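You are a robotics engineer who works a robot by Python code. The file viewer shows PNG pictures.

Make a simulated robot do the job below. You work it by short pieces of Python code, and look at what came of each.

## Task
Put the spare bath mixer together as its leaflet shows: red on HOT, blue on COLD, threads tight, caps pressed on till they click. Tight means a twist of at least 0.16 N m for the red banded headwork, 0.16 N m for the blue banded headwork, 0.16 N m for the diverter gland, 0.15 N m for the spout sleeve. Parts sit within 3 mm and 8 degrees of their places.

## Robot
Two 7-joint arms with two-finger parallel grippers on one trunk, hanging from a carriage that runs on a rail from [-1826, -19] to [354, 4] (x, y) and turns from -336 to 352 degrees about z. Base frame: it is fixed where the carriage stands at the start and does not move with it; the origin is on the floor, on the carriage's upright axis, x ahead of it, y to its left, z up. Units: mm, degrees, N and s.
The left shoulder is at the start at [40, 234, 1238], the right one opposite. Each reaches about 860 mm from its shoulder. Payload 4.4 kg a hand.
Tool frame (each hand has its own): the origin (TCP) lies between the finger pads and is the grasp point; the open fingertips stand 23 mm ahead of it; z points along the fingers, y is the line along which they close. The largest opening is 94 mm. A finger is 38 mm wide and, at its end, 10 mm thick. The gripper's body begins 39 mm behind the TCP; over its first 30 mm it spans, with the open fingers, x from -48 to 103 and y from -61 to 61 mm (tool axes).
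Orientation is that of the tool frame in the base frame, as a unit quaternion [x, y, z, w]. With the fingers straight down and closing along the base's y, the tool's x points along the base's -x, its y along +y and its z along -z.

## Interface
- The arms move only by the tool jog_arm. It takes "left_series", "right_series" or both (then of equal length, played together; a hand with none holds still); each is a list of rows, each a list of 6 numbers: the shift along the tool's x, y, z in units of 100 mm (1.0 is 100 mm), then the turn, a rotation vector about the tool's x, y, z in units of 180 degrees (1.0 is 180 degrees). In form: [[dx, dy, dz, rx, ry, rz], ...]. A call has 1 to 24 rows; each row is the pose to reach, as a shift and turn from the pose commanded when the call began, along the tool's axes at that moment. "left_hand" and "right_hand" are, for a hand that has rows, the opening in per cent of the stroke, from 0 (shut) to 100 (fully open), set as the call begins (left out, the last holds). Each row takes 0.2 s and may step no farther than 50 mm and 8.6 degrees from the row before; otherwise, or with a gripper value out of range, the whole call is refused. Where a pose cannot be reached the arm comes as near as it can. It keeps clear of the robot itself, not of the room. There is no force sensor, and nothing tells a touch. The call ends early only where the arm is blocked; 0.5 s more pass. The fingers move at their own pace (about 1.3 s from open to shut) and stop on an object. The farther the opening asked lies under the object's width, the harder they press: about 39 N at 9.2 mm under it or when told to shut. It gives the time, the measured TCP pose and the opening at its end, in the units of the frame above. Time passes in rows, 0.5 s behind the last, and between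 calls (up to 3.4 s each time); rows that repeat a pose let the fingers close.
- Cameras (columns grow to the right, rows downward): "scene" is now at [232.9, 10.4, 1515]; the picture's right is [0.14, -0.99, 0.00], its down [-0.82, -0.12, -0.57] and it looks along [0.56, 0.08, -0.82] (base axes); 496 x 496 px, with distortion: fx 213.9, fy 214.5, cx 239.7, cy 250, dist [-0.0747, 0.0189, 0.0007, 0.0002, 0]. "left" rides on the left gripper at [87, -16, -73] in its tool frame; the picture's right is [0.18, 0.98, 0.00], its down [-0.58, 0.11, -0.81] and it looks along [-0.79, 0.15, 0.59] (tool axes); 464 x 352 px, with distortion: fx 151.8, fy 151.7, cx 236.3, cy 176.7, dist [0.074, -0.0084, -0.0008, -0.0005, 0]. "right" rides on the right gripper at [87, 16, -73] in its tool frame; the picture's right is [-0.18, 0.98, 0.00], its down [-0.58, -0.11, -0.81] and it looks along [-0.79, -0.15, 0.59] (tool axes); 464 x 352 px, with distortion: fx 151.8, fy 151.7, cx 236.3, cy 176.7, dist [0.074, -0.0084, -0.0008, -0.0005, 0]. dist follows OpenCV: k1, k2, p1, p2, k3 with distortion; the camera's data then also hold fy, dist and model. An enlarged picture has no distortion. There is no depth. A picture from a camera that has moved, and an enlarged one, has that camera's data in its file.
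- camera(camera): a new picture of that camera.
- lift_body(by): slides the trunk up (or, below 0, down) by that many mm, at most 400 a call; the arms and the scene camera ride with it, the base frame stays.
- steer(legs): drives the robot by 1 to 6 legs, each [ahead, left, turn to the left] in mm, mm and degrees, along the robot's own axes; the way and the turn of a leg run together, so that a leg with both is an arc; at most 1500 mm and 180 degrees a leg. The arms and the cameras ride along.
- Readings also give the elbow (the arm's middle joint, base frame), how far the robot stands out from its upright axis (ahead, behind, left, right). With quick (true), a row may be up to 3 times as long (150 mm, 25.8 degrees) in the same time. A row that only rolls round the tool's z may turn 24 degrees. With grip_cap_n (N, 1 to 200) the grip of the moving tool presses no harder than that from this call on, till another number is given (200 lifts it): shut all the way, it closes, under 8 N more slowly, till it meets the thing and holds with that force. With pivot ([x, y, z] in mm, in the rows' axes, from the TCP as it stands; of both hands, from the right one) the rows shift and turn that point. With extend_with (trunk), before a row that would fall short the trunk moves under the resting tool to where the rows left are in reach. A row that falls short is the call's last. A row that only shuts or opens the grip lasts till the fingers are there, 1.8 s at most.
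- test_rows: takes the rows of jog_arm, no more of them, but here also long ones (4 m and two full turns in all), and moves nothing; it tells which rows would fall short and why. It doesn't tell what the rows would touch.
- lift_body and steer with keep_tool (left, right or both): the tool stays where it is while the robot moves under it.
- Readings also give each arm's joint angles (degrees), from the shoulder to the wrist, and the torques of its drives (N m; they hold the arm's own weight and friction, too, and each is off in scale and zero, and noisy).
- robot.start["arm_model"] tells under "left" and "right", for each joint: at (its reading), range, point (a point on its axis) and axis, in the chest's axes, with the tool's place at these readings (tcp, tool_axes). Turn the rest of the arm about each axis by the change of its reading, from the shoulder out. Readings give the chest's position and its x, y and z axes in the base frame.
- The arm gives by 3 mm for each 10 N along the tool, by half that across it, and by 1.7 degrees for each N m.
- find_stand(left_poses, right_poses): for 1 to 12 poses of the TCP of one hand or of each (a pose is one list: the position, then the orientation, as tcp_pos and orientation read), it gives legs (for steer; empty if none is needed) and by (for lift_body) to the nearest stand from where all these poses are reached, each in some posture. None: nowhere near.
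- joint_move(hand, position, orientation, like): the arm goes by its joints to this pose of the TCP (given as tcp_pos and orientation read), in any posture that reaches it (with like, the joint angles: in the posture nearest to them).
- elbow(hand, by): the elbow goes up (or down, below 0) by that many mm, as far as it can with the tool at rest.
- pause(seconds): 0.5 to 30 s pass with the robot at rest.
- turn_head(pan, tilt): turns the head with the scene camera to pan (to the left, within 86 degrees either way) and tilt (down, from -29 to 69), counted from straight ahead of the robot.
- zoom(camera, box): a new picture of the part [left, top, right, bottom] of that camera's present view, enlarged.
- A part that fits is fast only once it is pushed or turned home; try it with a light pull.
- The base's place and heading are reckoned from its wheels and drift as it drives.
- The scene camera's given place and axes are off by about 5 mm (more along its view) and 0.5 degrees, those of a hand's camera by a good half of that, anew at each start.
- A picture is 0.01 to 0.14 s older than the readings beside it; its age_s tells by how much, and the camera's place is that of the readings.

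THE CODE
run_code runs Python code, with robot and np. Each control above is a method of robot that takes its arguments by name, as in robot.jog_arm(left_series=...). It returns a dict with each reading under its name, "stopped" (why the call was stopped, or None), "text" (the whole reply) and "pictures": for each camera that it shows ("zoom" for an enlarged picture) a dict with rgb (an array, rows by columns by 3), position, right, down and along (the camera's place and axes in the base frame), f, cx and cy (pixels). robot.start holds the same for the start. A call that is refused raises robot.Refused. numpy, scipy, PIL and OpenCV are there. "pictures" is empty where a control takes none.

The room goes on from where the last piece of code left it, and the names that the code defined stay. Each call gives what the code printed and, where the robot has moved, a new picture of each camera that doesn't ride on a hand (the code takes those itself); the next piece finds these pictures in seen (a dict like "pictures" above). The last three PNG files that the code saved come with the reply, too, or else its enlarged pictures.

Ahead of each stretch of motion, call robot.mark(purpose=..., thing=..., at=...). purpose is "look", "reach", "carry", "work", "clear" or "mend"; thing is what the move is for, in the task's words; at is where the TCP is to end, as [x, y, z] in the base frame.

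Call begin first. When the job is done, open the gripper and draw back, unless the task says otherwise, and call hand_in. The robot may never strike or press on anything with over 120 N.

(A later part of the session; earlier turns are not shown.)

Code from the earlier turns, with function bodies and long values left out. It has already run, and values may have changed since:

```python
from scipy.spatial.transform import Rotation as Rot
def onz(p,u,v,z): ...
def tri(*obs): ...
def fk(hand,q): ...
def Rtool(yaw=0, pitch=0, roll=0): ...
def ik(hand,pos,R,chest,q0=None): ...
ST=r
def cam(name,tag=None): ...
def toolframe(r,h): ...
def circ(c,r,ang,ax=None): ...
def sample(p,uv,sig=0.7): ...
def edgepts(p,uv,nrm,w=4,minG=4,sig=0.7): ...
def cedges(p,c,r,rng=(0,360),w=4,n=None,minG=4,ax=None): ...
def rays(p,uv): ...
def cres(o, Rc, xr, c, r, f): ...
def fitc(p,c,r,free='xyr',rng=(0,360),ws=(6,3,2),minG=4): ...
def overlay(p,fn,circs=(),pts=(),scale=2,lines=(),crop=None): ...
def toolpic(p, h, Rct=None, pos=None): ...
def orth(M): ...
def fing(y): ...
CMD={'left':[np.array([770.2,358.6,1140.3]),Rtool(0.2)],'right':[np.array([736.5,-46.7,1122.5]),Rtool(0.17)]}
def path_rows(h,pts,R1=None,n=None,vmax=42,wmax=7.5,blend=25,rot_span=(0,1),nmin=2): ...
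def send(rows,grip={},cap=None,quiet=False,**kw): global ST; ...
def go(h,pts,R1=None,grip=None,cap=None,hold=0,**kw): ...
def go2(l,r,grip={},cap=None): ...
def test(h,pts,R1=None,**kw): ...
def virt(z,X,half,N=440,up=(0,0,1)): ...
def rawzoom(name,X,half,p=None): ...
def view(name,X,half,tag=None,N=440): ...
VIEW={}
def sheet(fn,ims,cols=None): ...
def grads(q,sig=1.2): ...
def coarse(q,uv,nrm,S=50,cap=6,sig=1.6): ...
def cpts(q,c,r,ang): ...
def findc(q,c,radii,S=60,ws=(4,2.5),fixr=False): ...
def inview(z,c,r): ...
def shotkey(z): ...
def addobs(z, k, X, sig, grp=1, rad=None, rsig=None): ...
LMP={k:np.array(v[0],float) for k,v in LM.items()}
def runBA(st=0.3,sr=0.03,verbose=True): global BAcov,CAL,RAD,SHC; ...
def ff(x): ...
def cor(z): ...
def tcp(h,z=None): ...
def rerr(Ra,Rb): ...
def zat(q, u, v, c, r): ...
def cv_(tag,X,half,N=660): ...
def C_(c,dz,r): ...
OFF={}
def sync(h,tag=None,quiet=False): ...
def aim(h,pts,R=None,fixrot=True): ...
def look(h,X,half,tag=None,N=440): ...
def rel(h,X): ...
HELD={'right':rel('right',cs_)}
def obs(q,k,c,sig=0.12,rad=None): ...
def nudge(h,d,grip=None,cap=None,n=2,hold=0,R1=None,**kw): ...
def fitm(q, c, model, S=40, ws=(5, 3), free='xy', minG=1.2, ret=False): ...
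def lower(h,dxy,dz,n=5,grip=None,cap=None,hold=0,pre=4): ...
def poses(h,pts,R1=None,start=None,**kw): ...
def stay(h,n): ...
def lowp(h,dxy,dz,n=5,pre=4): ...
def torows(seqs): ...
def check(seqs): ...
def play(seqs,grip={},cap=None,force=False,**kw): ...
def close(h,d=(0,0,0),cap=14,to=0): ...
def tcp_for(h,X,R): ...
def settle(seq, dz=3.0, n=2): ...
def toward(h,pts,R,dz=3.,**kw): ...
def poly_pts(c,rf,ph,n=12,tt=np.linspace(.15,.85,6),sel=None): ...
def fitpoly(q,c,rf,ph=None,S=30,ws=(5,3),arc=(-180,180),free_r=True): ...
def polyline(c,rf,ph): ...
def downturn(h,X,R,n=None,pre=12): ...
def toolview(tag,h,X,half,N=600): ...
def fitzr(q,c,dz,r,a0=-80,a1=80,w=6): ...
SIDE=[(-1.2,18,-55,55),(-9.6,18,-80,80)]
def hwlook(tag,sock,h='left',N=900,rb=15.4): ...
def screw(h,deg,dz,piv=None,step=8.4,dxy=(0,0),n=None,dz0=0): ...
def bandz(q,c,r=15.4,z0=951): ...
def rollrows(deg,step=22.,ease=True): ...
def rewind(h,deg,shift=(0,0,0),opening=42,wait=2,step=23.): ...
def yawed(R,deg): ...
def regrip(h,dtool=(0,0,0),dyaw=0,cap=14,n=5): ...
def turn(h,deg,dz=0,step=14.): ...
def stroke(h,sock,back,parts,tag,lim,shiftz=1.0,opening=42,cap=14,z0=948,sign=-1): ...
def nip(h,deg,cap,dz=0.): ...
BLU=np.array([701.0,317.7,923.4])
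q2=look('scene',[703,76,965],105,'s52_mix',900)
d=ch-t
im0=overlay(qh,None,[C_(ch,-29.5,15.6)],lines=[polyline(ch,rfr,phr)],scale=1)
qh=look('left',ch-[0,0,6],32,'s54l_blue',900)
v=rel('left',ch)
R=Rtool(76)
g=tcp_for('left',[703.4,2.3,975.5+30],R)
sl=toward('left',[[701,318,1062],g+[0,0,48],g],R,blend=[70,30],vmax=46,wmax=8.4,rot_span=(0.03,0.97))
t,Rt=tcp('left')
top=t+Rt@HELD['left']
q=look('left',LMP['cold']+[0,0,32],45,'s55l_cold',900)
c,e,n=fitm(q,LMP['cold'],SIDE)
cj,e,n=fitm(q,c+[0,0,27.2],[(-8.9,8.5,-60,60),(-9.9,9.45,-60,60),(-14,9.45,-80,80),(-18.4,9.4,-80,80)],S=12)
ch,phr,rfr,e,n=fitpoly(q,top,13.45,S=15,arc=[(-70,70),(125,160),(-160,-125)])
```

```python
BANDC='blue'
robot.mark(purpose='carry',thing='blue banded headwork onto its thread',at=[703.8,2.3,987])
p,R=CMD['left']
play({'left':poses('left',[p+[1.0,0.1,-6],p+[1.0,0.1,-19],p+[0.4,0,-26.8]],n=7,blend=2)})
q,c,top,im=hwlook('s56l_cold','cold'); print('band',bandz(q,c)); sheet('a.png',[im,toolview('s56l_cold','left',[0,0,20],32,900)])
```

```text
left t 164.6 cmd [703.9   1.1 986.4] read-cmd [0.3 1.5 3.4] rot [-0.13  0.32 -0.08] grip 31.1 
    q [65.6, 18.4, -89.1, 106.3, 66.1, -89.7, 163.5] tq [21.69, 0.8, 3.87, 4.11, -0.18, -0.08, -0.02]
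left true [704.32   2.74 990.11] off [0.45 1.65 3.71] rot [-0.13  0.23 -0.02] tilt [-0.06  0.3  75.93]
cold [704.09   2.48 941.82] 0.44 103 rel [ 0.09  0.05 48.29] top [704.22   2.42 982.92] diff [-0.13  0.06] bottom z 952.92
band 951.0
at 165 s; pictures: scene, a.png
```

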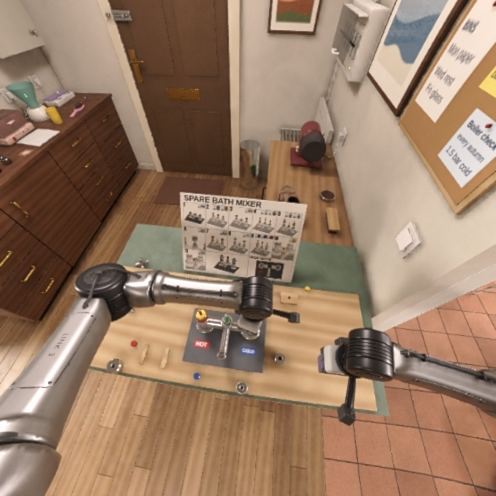

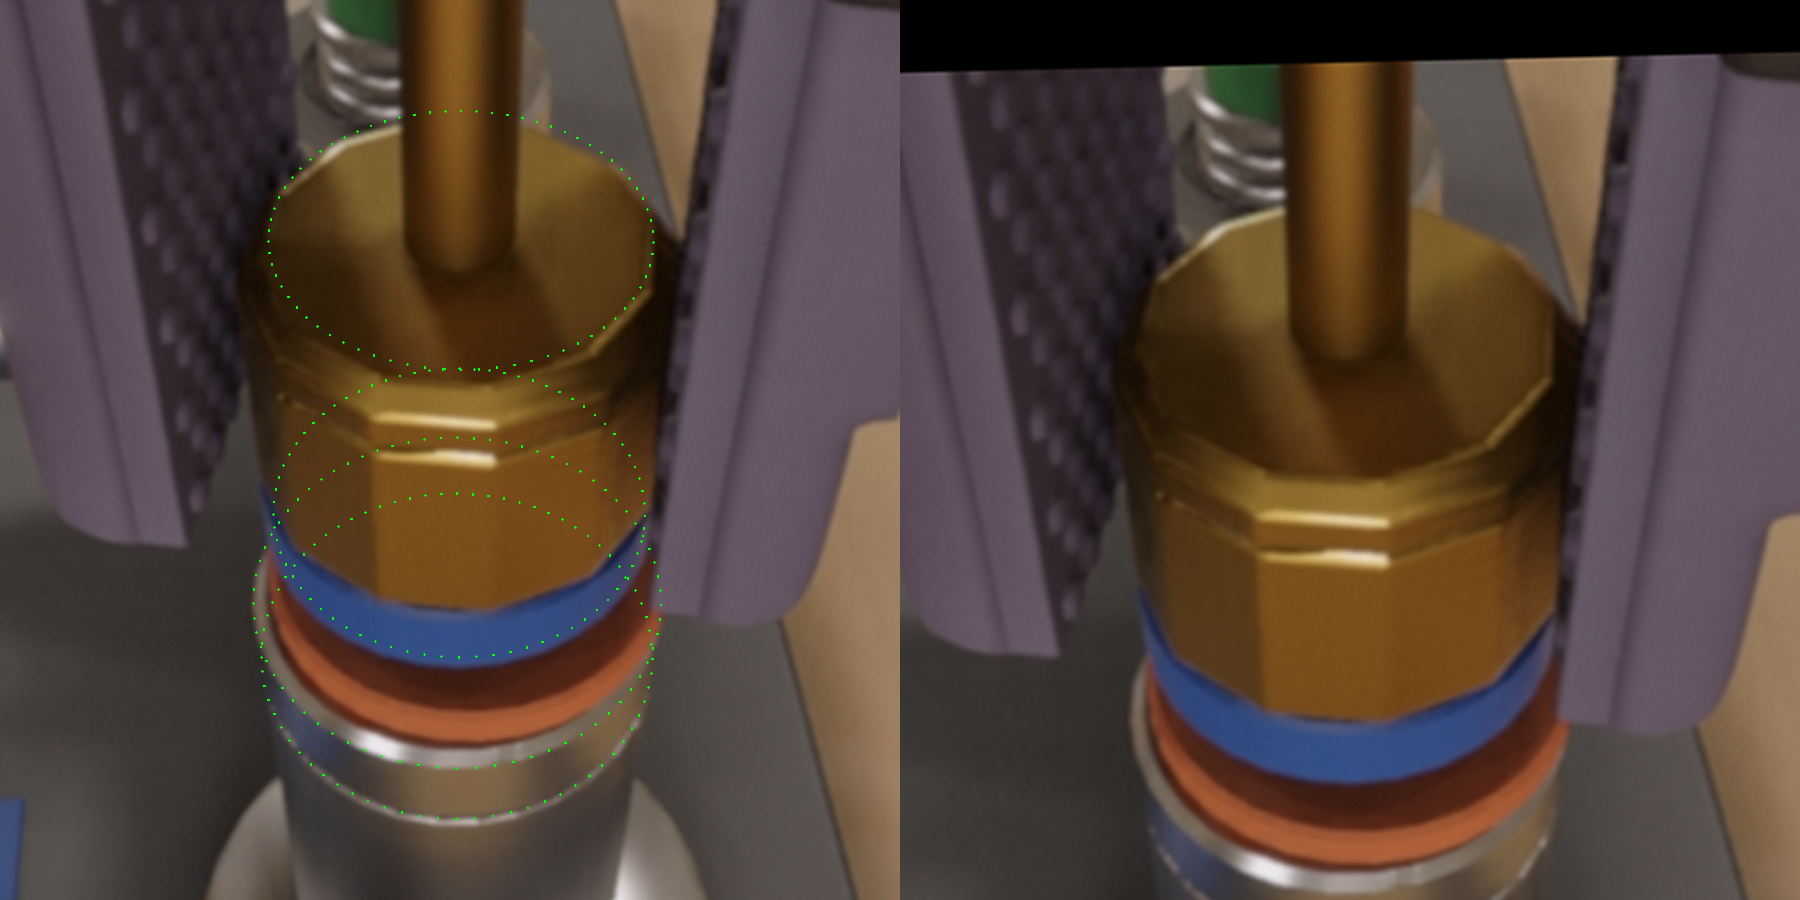

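```python
THING='blue banded headwork'
robot.mark(purpose='work',thing=THING,at=[703.8,2.3,988])
turn('left',330,dz=1.5,step=19)
q,c,top,im=hwlook('s57l_cold','cold'); print('band',bandz(q,c)); sheet('a.png',[im])
```

```text
turn 330 j7 -158.4 tq [24.97, 0.02, 4.68, 2.15, 0.0, 0.14, -0.16] grip 31.0 dev [0.2 1.4 0.2] lag -0.1
left true [703.8    1.43 988.24] off [-0.07  0.34  0.34] rot [ 0.17 -0.01  0.05] tilt [  0.    -0.13 106.  ]
cold [703.58   1.12 941.82] 0.75 115 rel [ 0.29  0.37 46.42] top [703.9    1.15 981.04] diff [-0.31 -0.03] bottom z 951.04
band 949.75
at 169 s; pictures: scene, a.png
```

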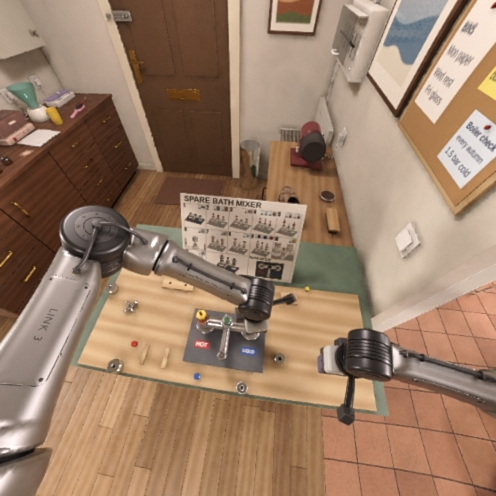

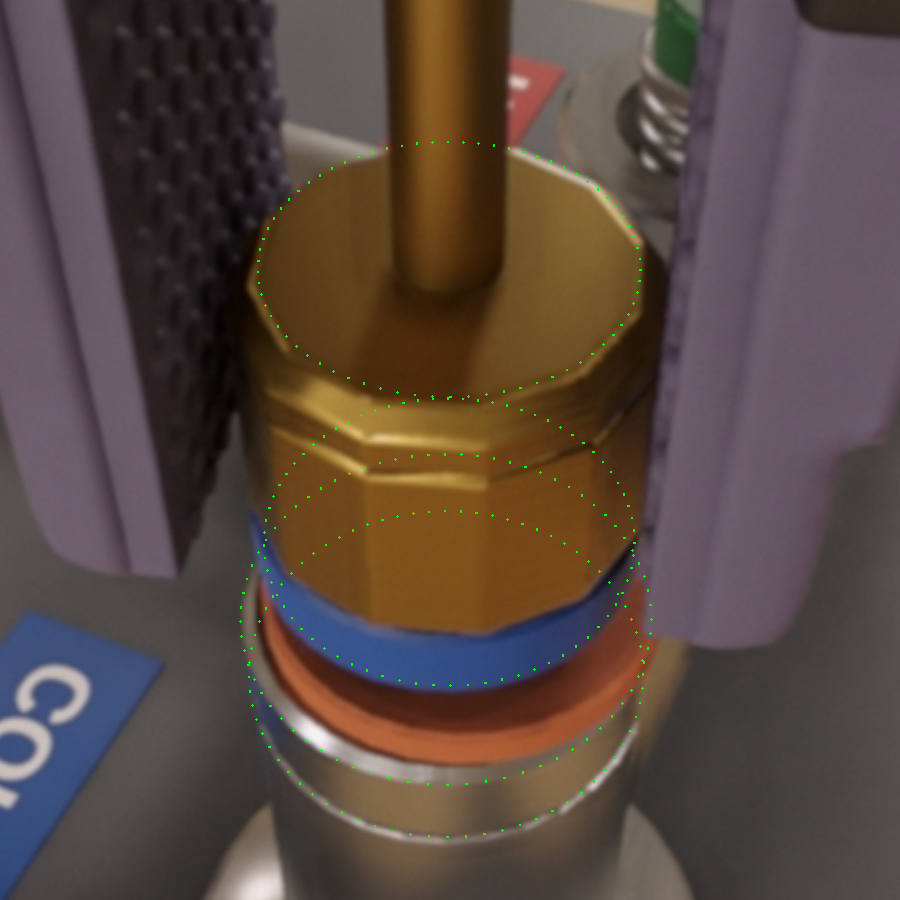

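```python
tot=stroke('left','cold',330,[330],'s58l',0.3,z0=951,shiftz=1.0)
assert ST['left_joint torques'][6]>-0.3
tot=stroke('left','cold',330,[330],'s59l',0.3,z0=951,shiftz=0.8)
```

```text
left t 173.1 cmd [703.9   1.1 986.9] read-cmd [-0.4  2.6 -0.9] rot [0.08 0.05 0.49] grip 42.2 
    q [65.9, 18.3, -89.9, 106.1, 66.1, -89.1, 164.1] tq [24.87, -1.64, 5.17, 5.68, -0.02, 0.1, -0.15]
axis [-0.25 -0.19 45.65] band 950.0
left t 175.4 cmd [704.1   1.2 986.9] read-cmd [-0.3  2.4 -0.9] rot [-0.06  0.23 -0.01] grip 31.0 
    q [65.9, 18.3, -89.9, 106.1, 66.1, -89.1, 163.8] tq [24.52, -1.33, 6.01, 5.4, 0.04, 0.16, -0.07]
turn 330 j7 -158.6 tq [26.84, 0.02, 5.3, 2.14, 0.02, 0.19, -0.13] grip 31.0 dev [ 1.   2.9 -0.9] lag -0.26
axis [ 0.97  0.13 42.3 ] band 948.25 turned 330
left t 184.8 cmd [704.1   1.2 985.3] read-cmd [-0.8  2.2 -1.5] rot [-0.06  0.23  0.24] grip 42.4 
    q [65.6, 18.3, -90.2, 105.9, 65.7, -88.8, 164.0] tq [25.34, -0.71, 5.77, 5.89, -0.04, 0.08, -0.13]
axis [ 0.22 -0.64 42.74] band 948.5
left t 186.9 cmd [704.5   0.9 985.3] read-cmd [-1.   2.4 -0.2] rot [0.03 0.3  0.24] grip 31.3 
    q [65.7, 18.3, -90.1, 105.8, 65.8, -88.9, 164.0] tq [24.74, -1.26, 5.6, 5.46, 0.04, 0.13, -0.09]
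turn 330 j7 -158.6 tq [26.55, 0.36, 5.72, 2.48, 0.05, 0.17, 0.04] grip 31.3 dev [-0.2  2.6 -1.7] lag -0.1
axis [ 0.63  0.31 41.61] band 947.0 turned 330
at 192 s; pictures: scene, a.png
```

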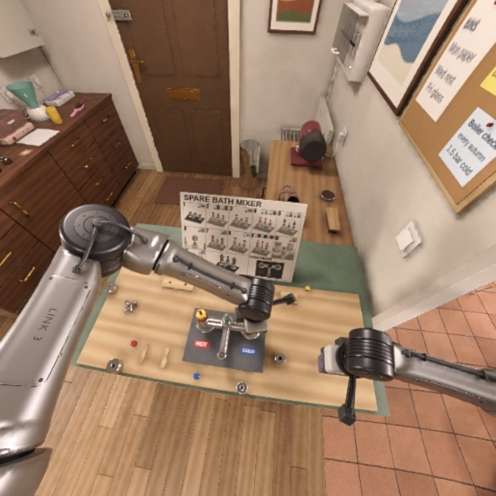

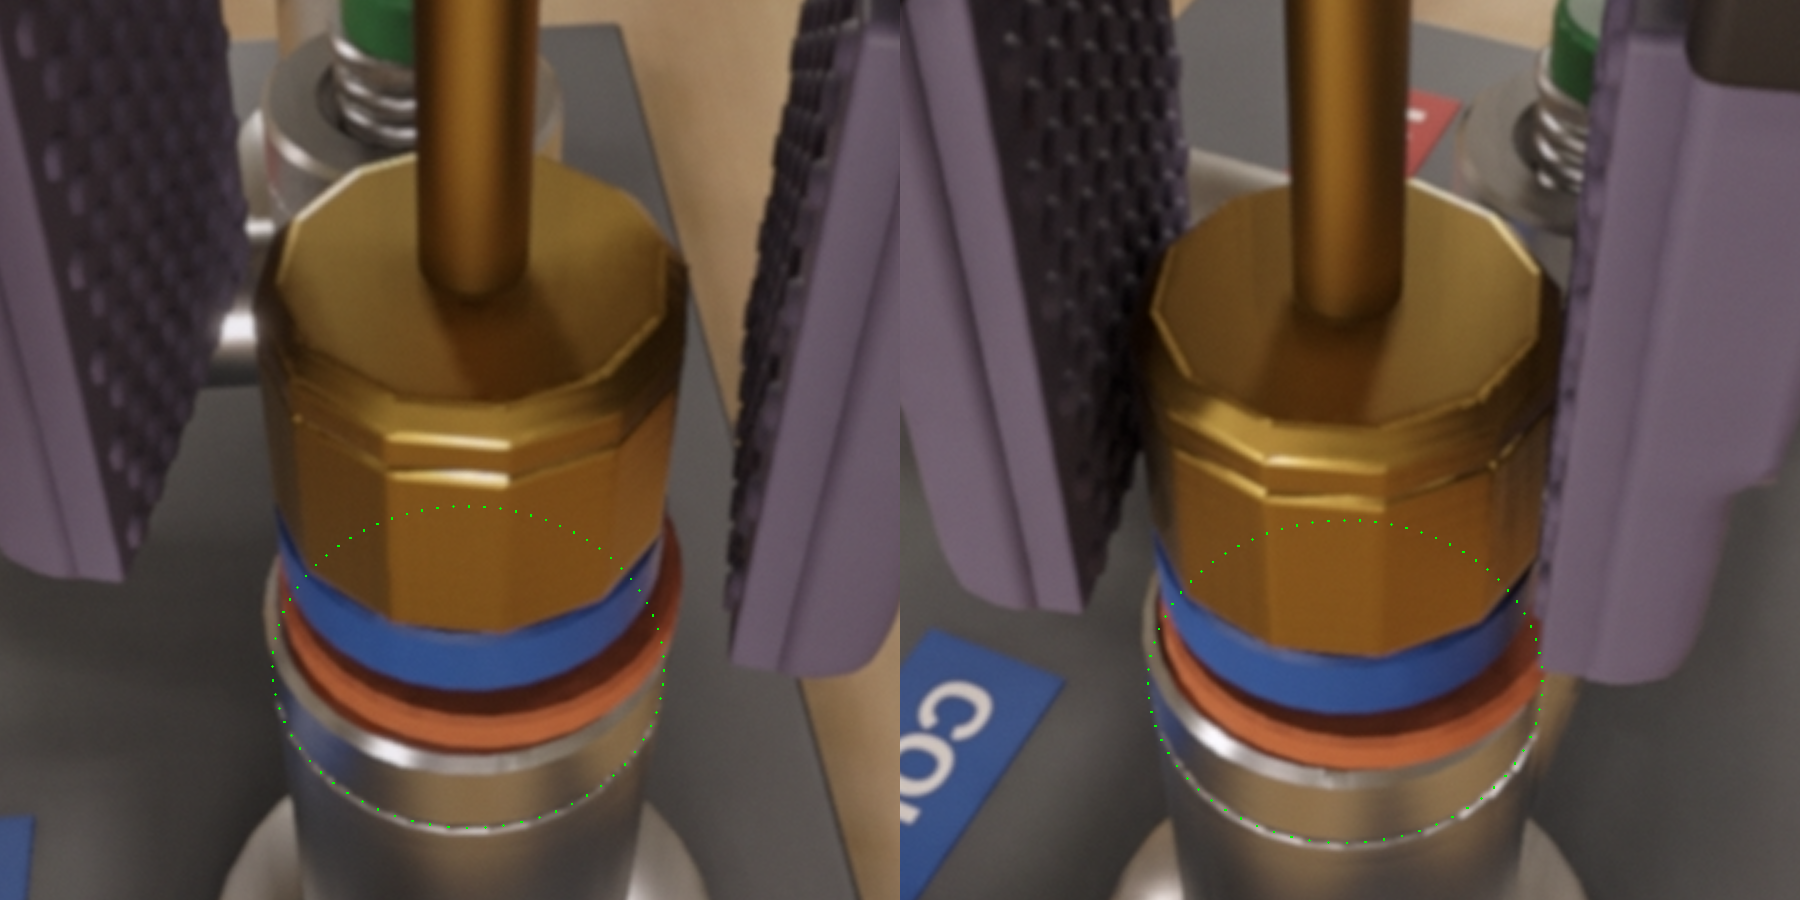

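```python
tot=stroke('left','cold',330,[330],'s60l',0.3,z0=950,shiftz=1.0)
if ST['left_joint torques'][6]>-0.28:
    tot=stroke('left','cold',330,[95,20,12,12,12,15,20,30,30],'s61l',0.38,z0=950,shiftz=1.0,cap=21)
```

```text
left t 195.8 cmd [704.5   0.9 983.5] read-cmd [-0.3  0.5 -0.1] rot [-0.06  0.23  0.4 ] grip 42.2 
    q [65.5, 18.2, -90.0, 105.6, 65.7, -88.8, 163.7] tq [24.14, -1.87, 5.43, 5.3, 0.01, 0.25, -0.13]
axis [-0.72  0.76 41.9 ] band 947.0
left t 197.9 cmd [704.    1.5 983.5] read-cmd [ 1.2  1.4 -1.1] rot [-0.06  0.23  0.24] grip 31.1 
    q [65.5, 18.3, -90.0, 105.8, 65.7, -88.8, 163.7] tq [24.6, -1.16, 5.57, 5.28, 0.04, 0.17, -0.05]
turn 330 j7 -158.4 tq [29.09, 0.45, 6.86, 3.82, 0.22, -0.05, 0.0] grip 31.1 dev [-0.4  1.5 -1.9] lag 0.06
axis [ 0.41  0.33 40.07] band 945.75 turned 330
left t 207.4 cmd [704.    1.5 981.7] read-cmd [-0.6  2.  -0.6] rot [-0.06  0.23 -0.01] grip 42.1 
    q [63.7, 18.3, -88.6, 105.5, 64.2, -89.9, 162.7] tq [24.88, -2.0, 5.34, 5.98, -0.04, 0.27, -0.11]
axis [ 0.75 -0.46 40.31] band 945.75
left t 209.4 cmd [704.3   1.  981.7] read-cmd [-0.7  1.5 -0.6] rot [0.01 0.14 0.24] grip 31.2 
    q [63.6, 18.1, -88.6, 105.3, 64.2, -90.0, 162.9] tq [24.87, -2.49, 5.69, 7.27, 0.36, 0.06, -0.06]
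turn 95 j7 72.2 tq [23.11, -0.93, 5.16, 3.15, -0.04, 0.23, -0.06] grip 31.2 dev [-0.8  1.7 -0.2] lag 0.29
turn 20 j7 53.2 tq [23.84, -1.97, 4.61, 5.26, 0.18, 0.04, -0.42] grip 31.2 dev [-0.7  1.7 -0.4] lag 0.77
axis [-0.19  0.39 39.86] band 945.25 turned 115
at 213 s; pictures: scene, a.png
```

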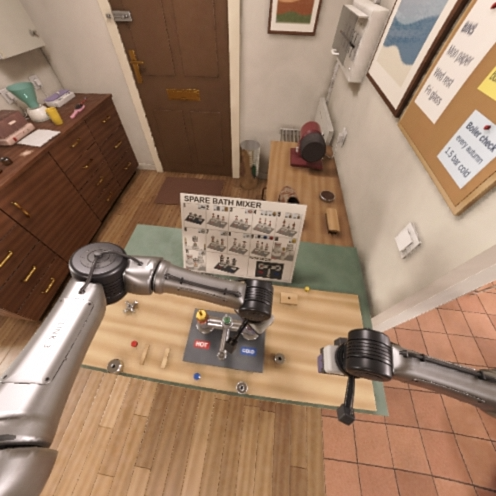

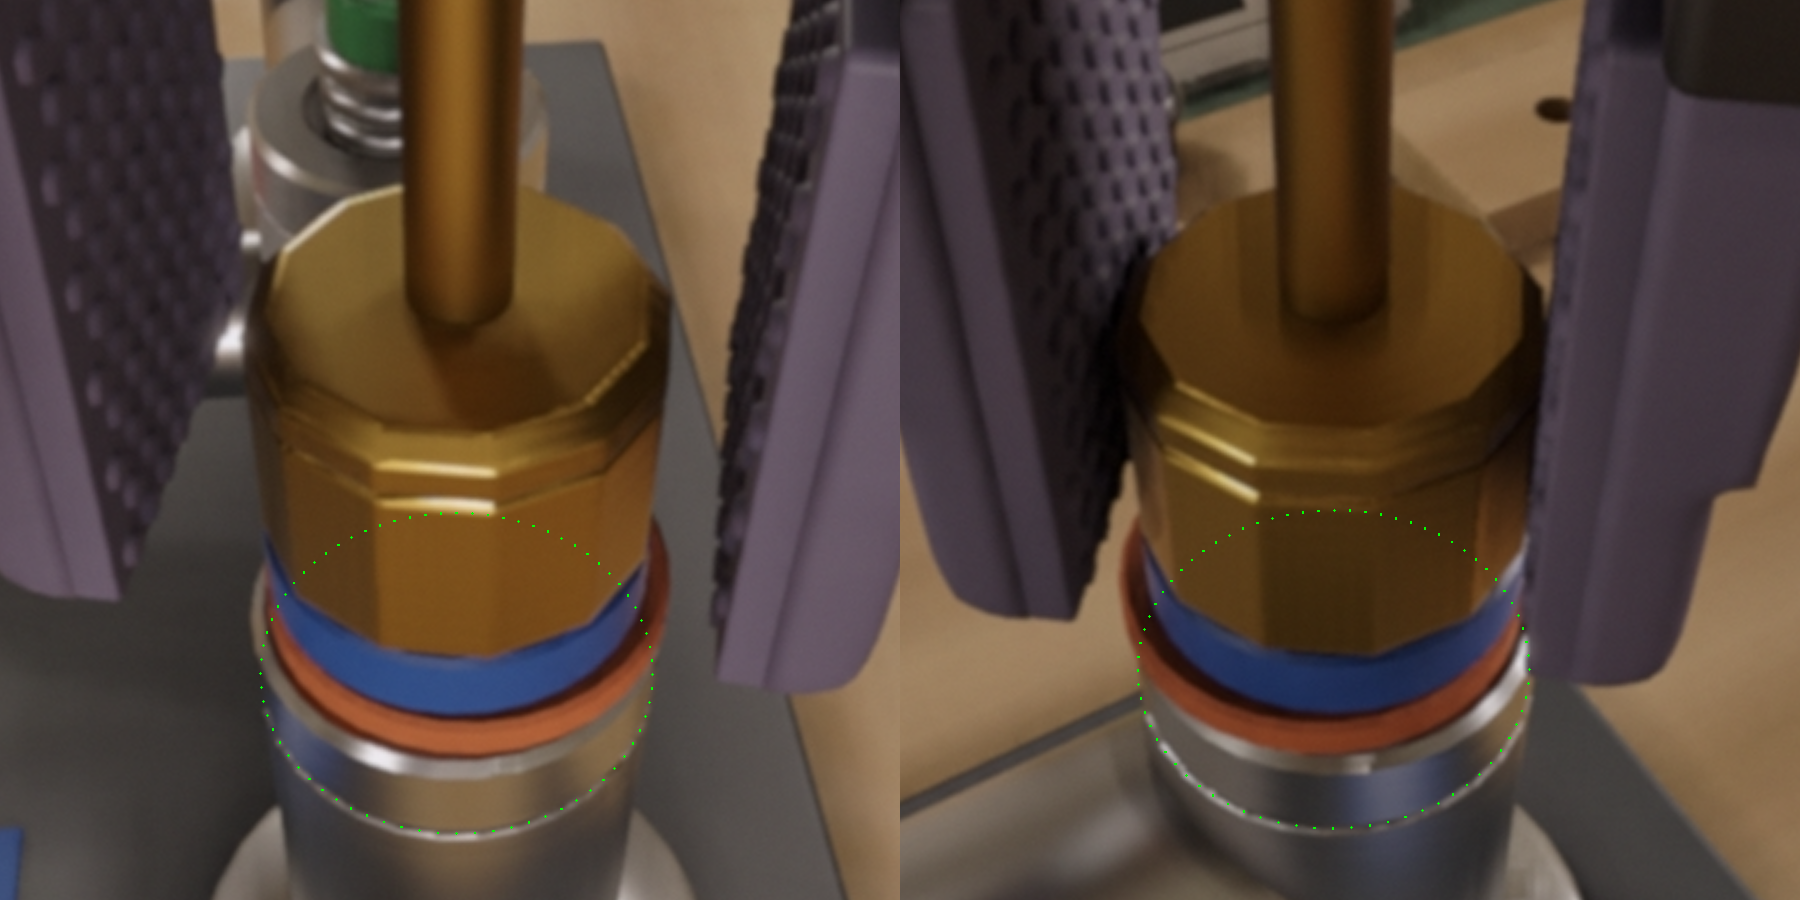

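```python
cam('scene','s61_scene'); look('scene',[539,8,880],40,'s61_gl'); look('scene',[545,400,880],40,'s61_sh1')
ims=[]
for t,X,hf in (('s61_gl',[538,8,875],30),('s0r_b',[538,8,875],30),('s61_sh1',[545,405,875],40),('s2r_sleeve',[630,-96,872],30),
               ('s1_b',[778,533,875],36),('s0_b',[778,533,875],36),('s1l_far',[778,533,875],36),('s1l_far',[900,465,865],42)):
    q=cv_(t,X,hf,440); VIEW[t,tuple(X)]=q; ims.append(q)
sheet('a.png',ims,4); VV=ims
```

```text
at 213 s; pictures: a.png
```

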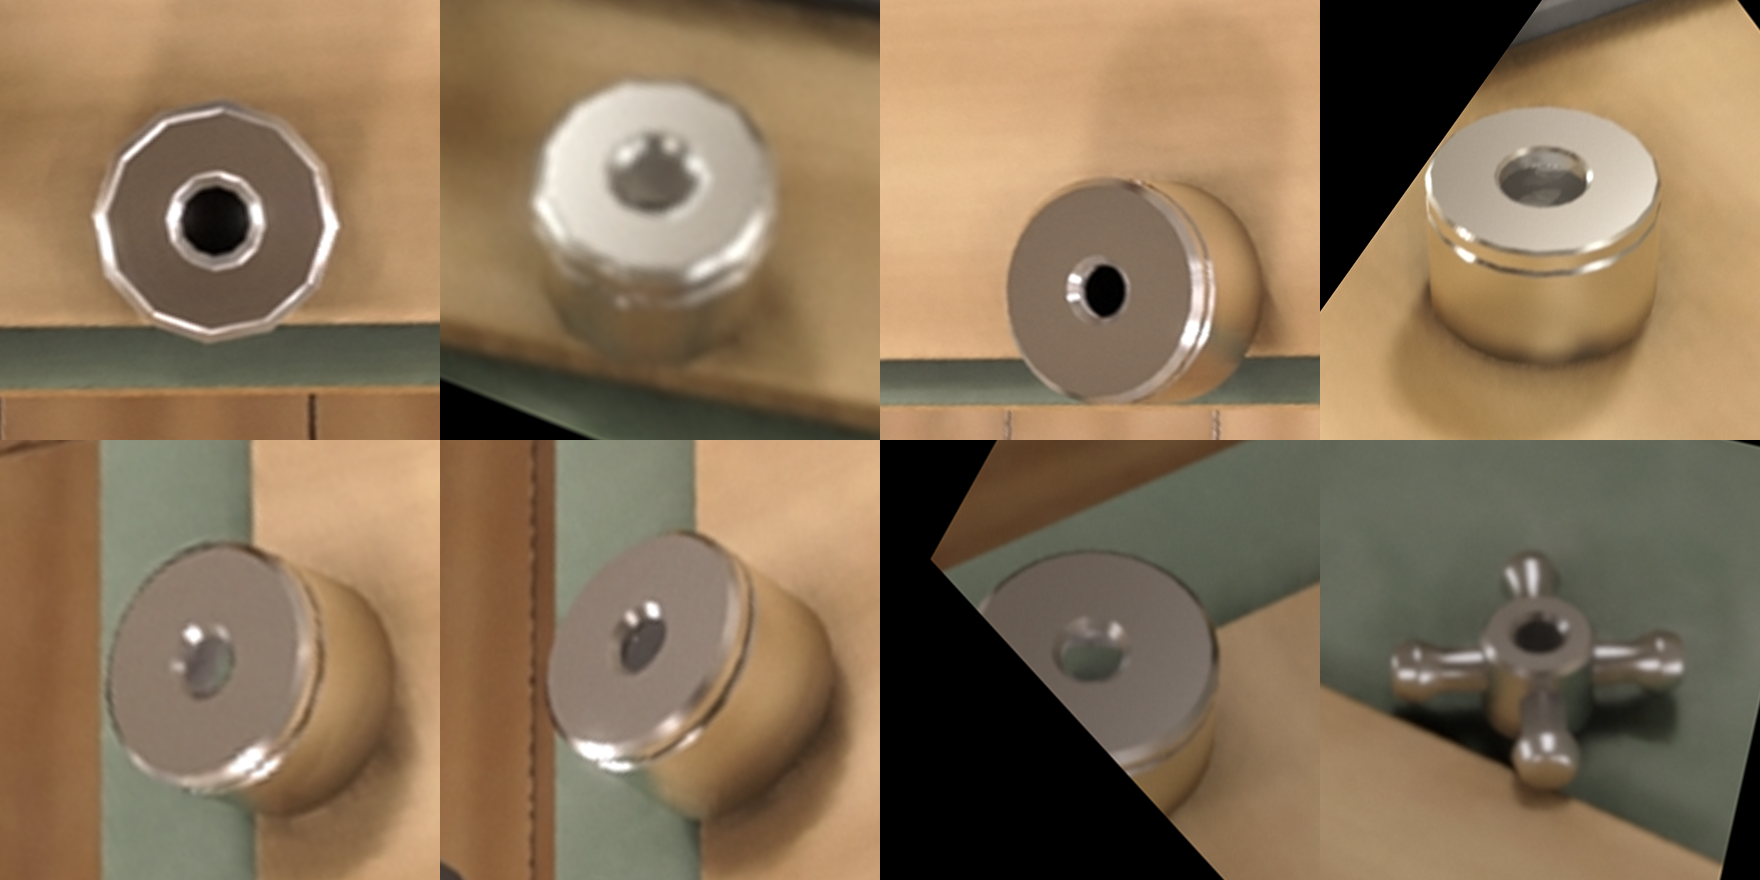

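```python
GL,e=tri((VV[0],216,221),(VV[1],215,173)); print('gland',GL,e)
print(fitpoly(VV[0],GL,14.3,S=10,ws=(3,2)))
SH2,e=tri((VV[4],203,219),(VV[5],198,197),(VV[6],211,208)); print('shroud2',SH2,e)
SH1=onz(VV[2],220,289,SH2[2]); print('shroud1',SH1, findc(VV[2],SH1,[19.5,6],S=10))
qh=cv_('s0_b',[900,465,865],42,440); sheet('a.png',[qh,cv_('s1_d',[900,465,865],42,440),cv_('s2_d',[900,465,865],42,440)])
print('h2',onz(VV[7],218,190,870))
```

```text
gland [537.57   8.57 887.66] [0.05, 0.05]
(array([537.59,   8.64, 887.66]), np.float64(11.67858204170605), np.float64(14.078889178068888), 0.035, 71)
shroud2 [774.78 528.83 885.93] [0.34, 0.28, 0.58]
shroud1 [532.24 399.01 885.93] (array([531.97, 399.44, 885.93]), array([18.88,  6.38]), 0.234867616947718)
h2 [902.76 466.83 870.  ]
at 213 s; pictures: a.png
```

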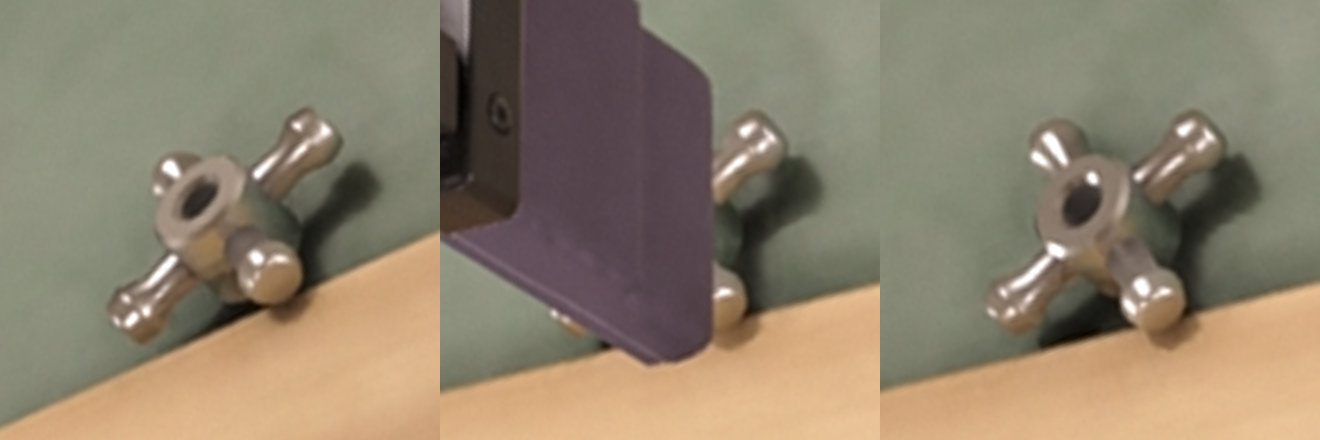

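```python
sync('right')
OFF['left']=(np.array([0.,1.7,-0.5]),Rot.from_rotvec(np.radians([.05,0.15,0.1])).as_matrix())
OFF['right']=(np.array([-1.0,0.,0]),Rot.from_rotvec(np.radians([0,-.1,0])).as_matrix())
robot.mark(purpose='reach',thing='diverter gland (right hand); shroud (left hand)',at=[537.6,8.6,926])
sl=stay('left',3)+toward('left',[[703.5,2.3,1052],[640,250,1045],[535,398,960],[532,399.4,928]],Rtool(0),blend=[14,60,15],vmax=48,rot_span=(0.1,0.9))
sr=toward('right',[[545,-10,985],[537.6,8.6,926]],Rtool(41.7),blend=30,rot_span=(0,.9))
print(len(sl),len(sr))
play({'left':sl,'right':stay('right',len(sl)-len(sr))+sr},grip={'left':56},cap=14)
sync('left','s62_left'); sync('right','s62_right')
qg=look('right',GL-[0,0,8],34,'s62r_gl',900); cg,phg,rfg,e,n=fitpoly(qg,GL,14.1,ph=11.7,S=60); print('gland',cg,phg,rfg,e,n,rel('right',cg))
qs=look('left',SH1-[0,0,8],40,'s62l_sh1',900); c1,r1,e=findc(qs,SH1,[18.9,6.4],S=60); print('shroud',c1,r1,e,rel('left',c1))
sheet('a.png',[overlay(qg,None,[C_(cg,0,6.5),C_(cg,-27,16)],lines=[polyline(cg,rfg,phg)],scale=1),overlay(qs,None,[np.r_[c1,r] for r in r1]+[C_(c1,-25,20.5)],scale=1)])
```

```text
right true [ 610.62 -209.34 1019.41] off [-0.38  0.16 -0.59] rot [0.02 0.19 0.25] tilt [0.02 0.29 0.25]
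20 12
left t 217.6 cmd [532.  397.7 928.5] read-cmd [ 0.1  0.9 -1. ] rot [ 0.05  0.15 -0.13] grip 56.6 
    q [61.0, 86.0, -110.4, 131.8, 50.9, -57.1, 57.8] tq [7.97, 8.73, 2.83, 5.52, -0.01, 0.15, 0.0]
right t 217.6 cmd [538.6   8.6 926. ] read-cmd [-1.1  0.9 -0.4] rot [-0.15 -0.03  0.14] grip 47.6 
    q [51.8, 16.6, -99.4, 122.6, 48.6, -93.8, 66.1] tq [15.32, -0.53, 6.85, 4.32, 0.22, 0.25, 0.22]
left true [531.91 399.03 927.63] off [-0.09  1.33 -0.87] rot [ 0.07  0.24 -0.06] tilt [ 0.02  0.09 -0.16]
right true [539.31   7.95 926.06] off [ 0.71 -0.65  0.06] rot [-0.13  0.05  0.07] tilt [-0.08  0.19 41.77]
gland [537.43   6.62 887.66] 11.39337388544179 13.827510377216662 0.021 72 [ 2.15  0.26 38.41]
shroud [531.55 399.29 885.93] [18.99  6.23] 0.42639902333062 [ 0.29  0.24 41.7 ]
at 218 s; pictures: scene, a.png
```

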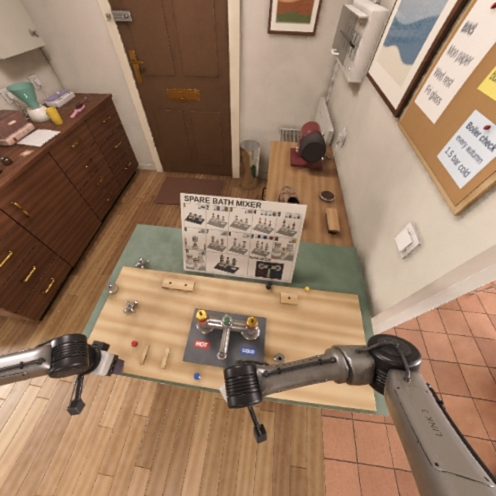

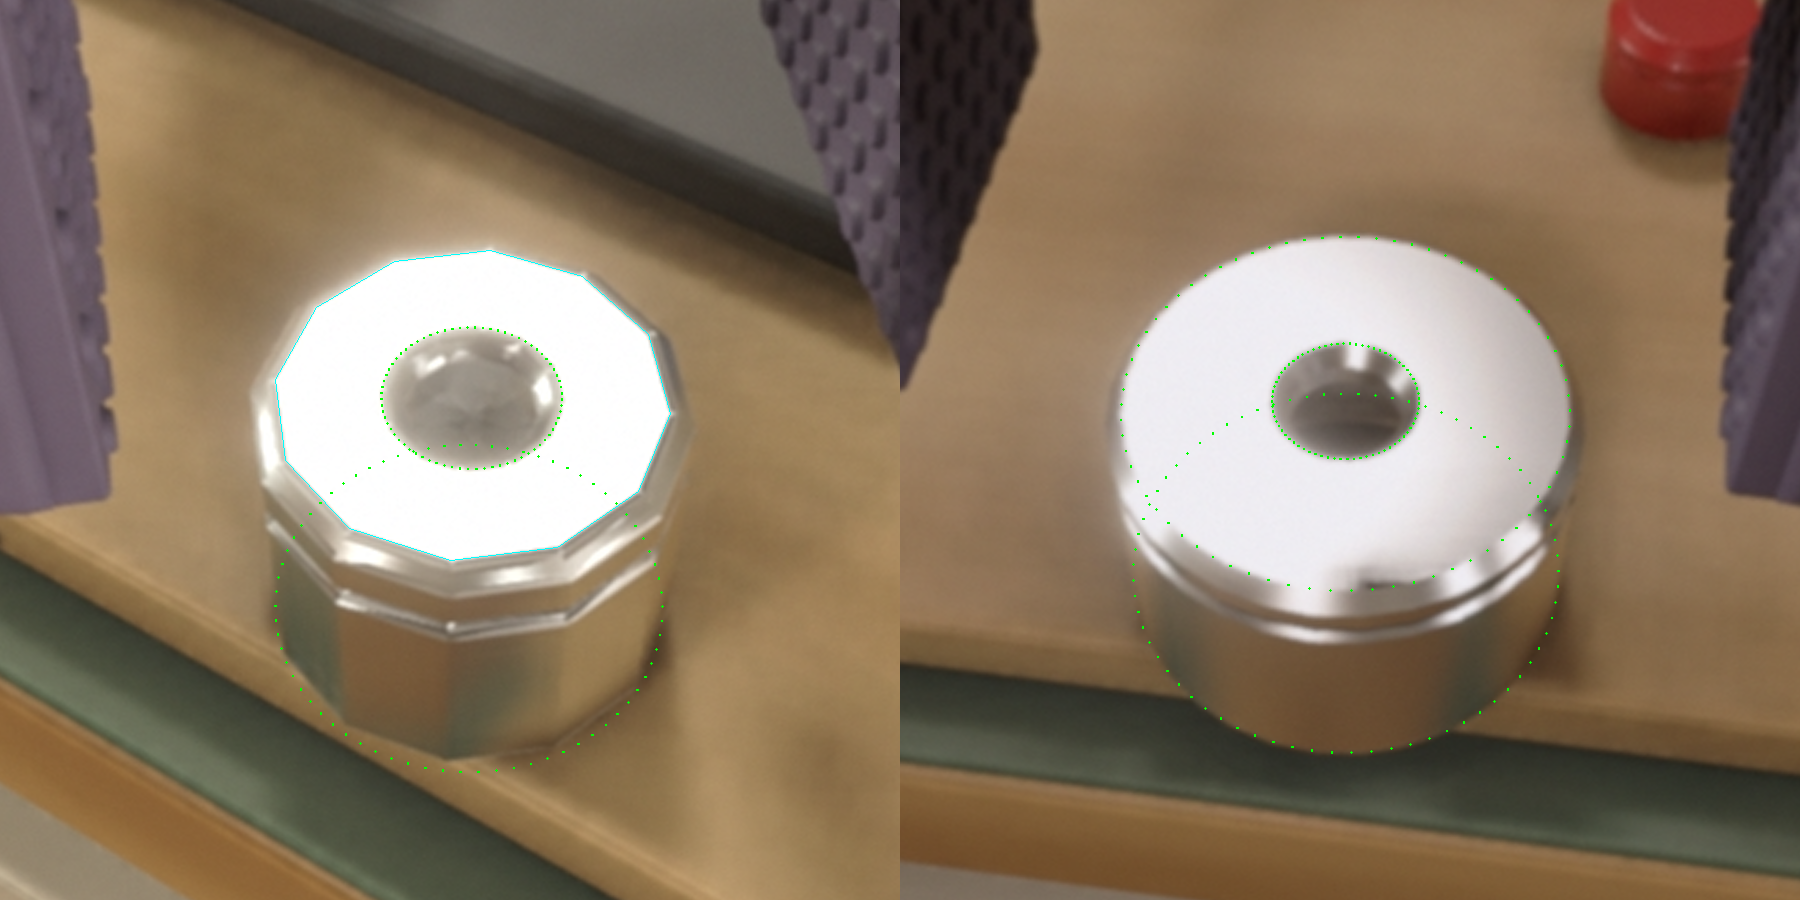

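```python
GL[2]=885.6; cg,phg,rfg,e,n=fitpoly(qg,GL,14.1,ph=11.7,S=60); print(cg,rfg)
t,_=tcp('right'); dr=cg-t; t,_=tcp('left'); dl=c1-t
robot.mark(purpose='reach',thing='diverter gland (right hand); shroud (left hand)',at=[538.5,7.8,896])
play({'right':lowp('right',dr[:2],dr[2]+10.3,5,pre=8),'left':lowp('left',dl[:2],dl[2]+10,5,pre=8)})
sync('left','s63_left'); sync('right','s63_right')
qg=look('right',GL-[0,0,8],34,'s63r_gl',900); cg,phg,rfg,e,n=fitpoly(qg,cg,14.1,ph=phg,S=40); vr=rel('right',cg); print('gland',cg,phg,rfg,e,n,vr)
qs=look('left',SH1-[0,0,8],40,'s63l_sh1',900); c1,r1,e=findc(qs,c1,[19,6.25],S=40); vl=rel('left',c1); print('shroud',c1,r1,e,vl)
sheet('a.png',[overlay(qg,None,[C_(cg,0,6.5),C_(cg,-25,16)],lines=[polyline(cg,rfg,phg)],scale=1),overlay(qs,None,[np.r_[c1,r] for r in r1]+[C_(c1,-25,20.5)],scale=1)])
```

```text
[538.82   7.47 885.6 ] 14.080780775657882
right t 218.9 cmd [538.1   8.1 895.8] read-cmd [ 0.3 -0.7 -1.5] rot [-0.15 -0.03  0.14] grip 47.6 
    q [50.4, 16.8, -102.0, 118.9, 45.9, -89.9, 64.7] tq [15.27, -0.01, 6.3, 4.1, 0.12, 0.3, 0.09]
left t 218.9 cmd [531.6 398.  896.8] read-cmd [-0.5  1.3 -0.3] rot [ 0.05  0.15 -0.13] grip 56.6 
    q [62.2, 82.3, -116.5, 127.8, 47.0, -53.1, 61.0] tq [8.57, 9.4, 3.13, 6.41, 0.08, -0.04, -0.06]
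left true [530.4  399.64 896.62] off [-1.25  1.68 -0.17] rot [ 0.02  0.17 -0.08] tilt [-0.03  0.02 -0.18]
right true [539.48   7.17 895.79] off [ 1.37 -0.96 -0.06] rot [-0.2   0.14  0.08] tilt [-0.11  0.3  41.78]
gland [538.53   7.5  885.6 ] 11.347734881757376 13.99885471471492 0.021 70 [ 0.44  0.88 10.19]
shroud [531.61 400.13 885.93] [18.89  6.23] 0.6259384480270344 [-1.21  0.5  10.7 ]
at 219 s; pictures: scene, a.png
```

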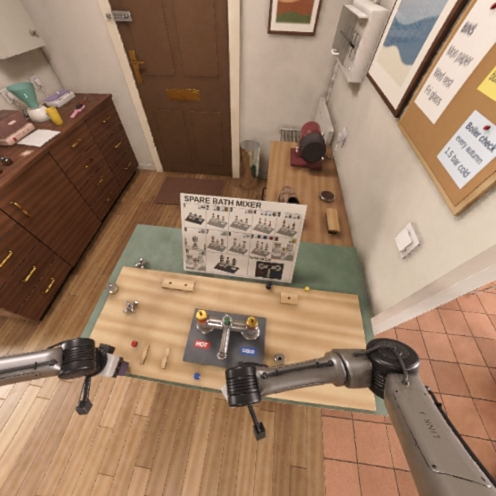

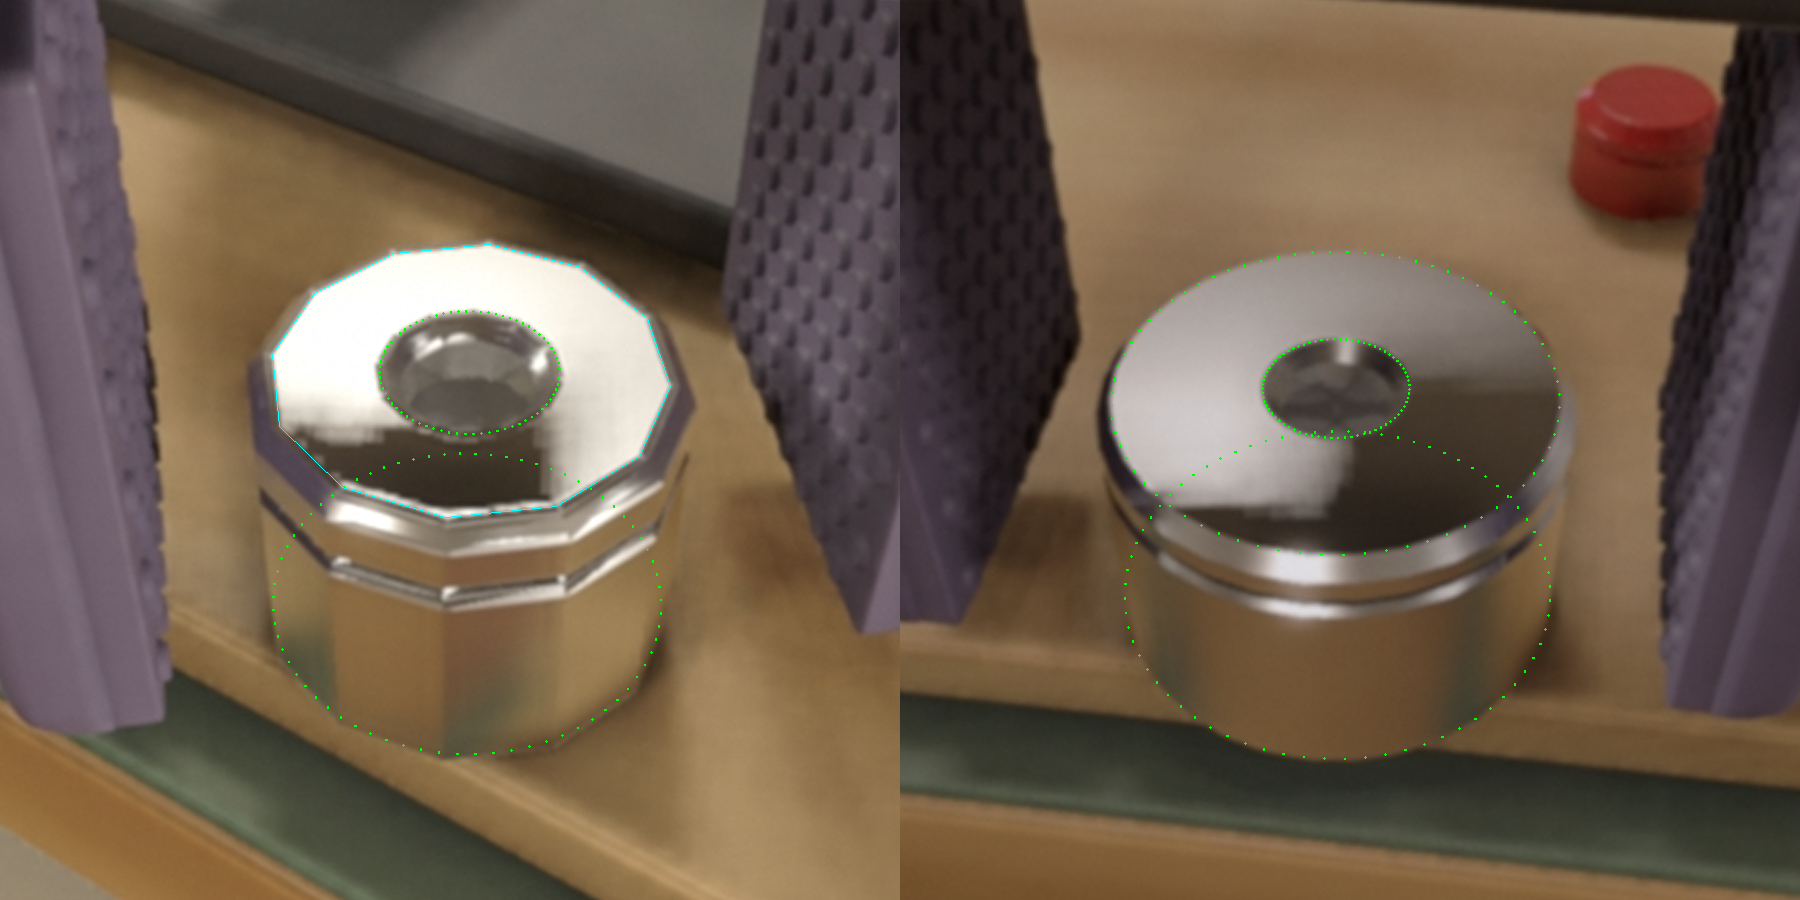

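```python
pr,Rr=CMD['right']; pl,Rl=CMD['left']
play({'right':[(pr+Rr@np.array([0.2,0.7,0]),yawed(Rr,-0.4))]*6,'left':[(pl+Rl@np.array([-0.9,0.5,0]),Rl)]*6},grip={'right':0,'left':0},cap=14)
sync('left','s64_left'); sync('right','s64_right')
qg=look('right',GL-[0,0,8],34,'s64r_gl',900); cg,phg,rfg,e,n=fitpoly(qg,cg,14.05,ph=phg,S=30,arc=[(-70,70),(110,180),(-180,-110)]); vr=rel('right',cg); print('gland',cg,phg,rfg,e,n,vr); HELD['right']=vr
qs=look('left',SH1-[0,0,8],40,'s64l_sh1',900); SHM=[(0,18.95,-60,60),(0,18.95,120,240),(0,6.25,-180,180)]; c1,e,n=fitm(qs,c1,SHM,S=30); vl=rel('left',c1); print('shroud',c1,e,vl,fitm(qs,c1,SHM,S=0,free='xyz')); HELD['left']=vl
cam('scene','s64_scene'); qp=look('scene',[703,77,975],30,'s64_pl',900)
sheet('a.png',[overlay(qg,None,[C_(cg,0,6.5),C_(cg,-25,16)],lines=[polyline(cg,rfg,phg)],scale=1),overlay(qp,None,[C_(LMP['mid'],0,17),C_(LMP['mid'],55.2,2.5),C_(LMP['mid'],18.3,9)],scale=1)])
```

```text
right t 220.5 cmd [537.5   8.5 895.8] read-cmd [ 1.   0.9 -1. ] rot [-0.19  0.07  0.03] grip 32.1 
    q [50.2, 16.7, -101.8, 118.8, 45.8, -90.1, 65.1] tq [15.49, 0.4, 6.57, 4.75, 0.23, 0.24, 0.17]
left t 220.5 cmd [532.5 398.5 896.8] read-cmd [-1.3  0.9 -0.7] rot [-0.06  0.26  0.33] grip 40.7 
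    q [62.2, 82.2, -116.3, 127.6, 47.5, -53.1, 61.0] tq [9.03, 8.78, 2.85, 6.33, -0.03, 0.06, -0.04]
left true [532.48 401.23 896.53] off [-0.07  2.77 -0.26] rot [0.05 0.23 0.42] tilt [0.   0.08 0.32]
right true [538.71   7.88 895.67] off [ 1.21 -0.63 -0.17] rot [-0.16  0.17 -0.15] tilt [-0.05  0.32 41.15]
gland [538.     7.64 885.6 ] 11.489726387348167 14.069030799707432 0.027 45 [ 0.64  0.28 10.08]
shroud [531.8  401.22 885.93] 0.54 [ 0.66 -0.01 10.61] (array([532.4 , 401.38, 885.42]), 0.43, 269)
at 220 s; pictures: scene, a.png
```

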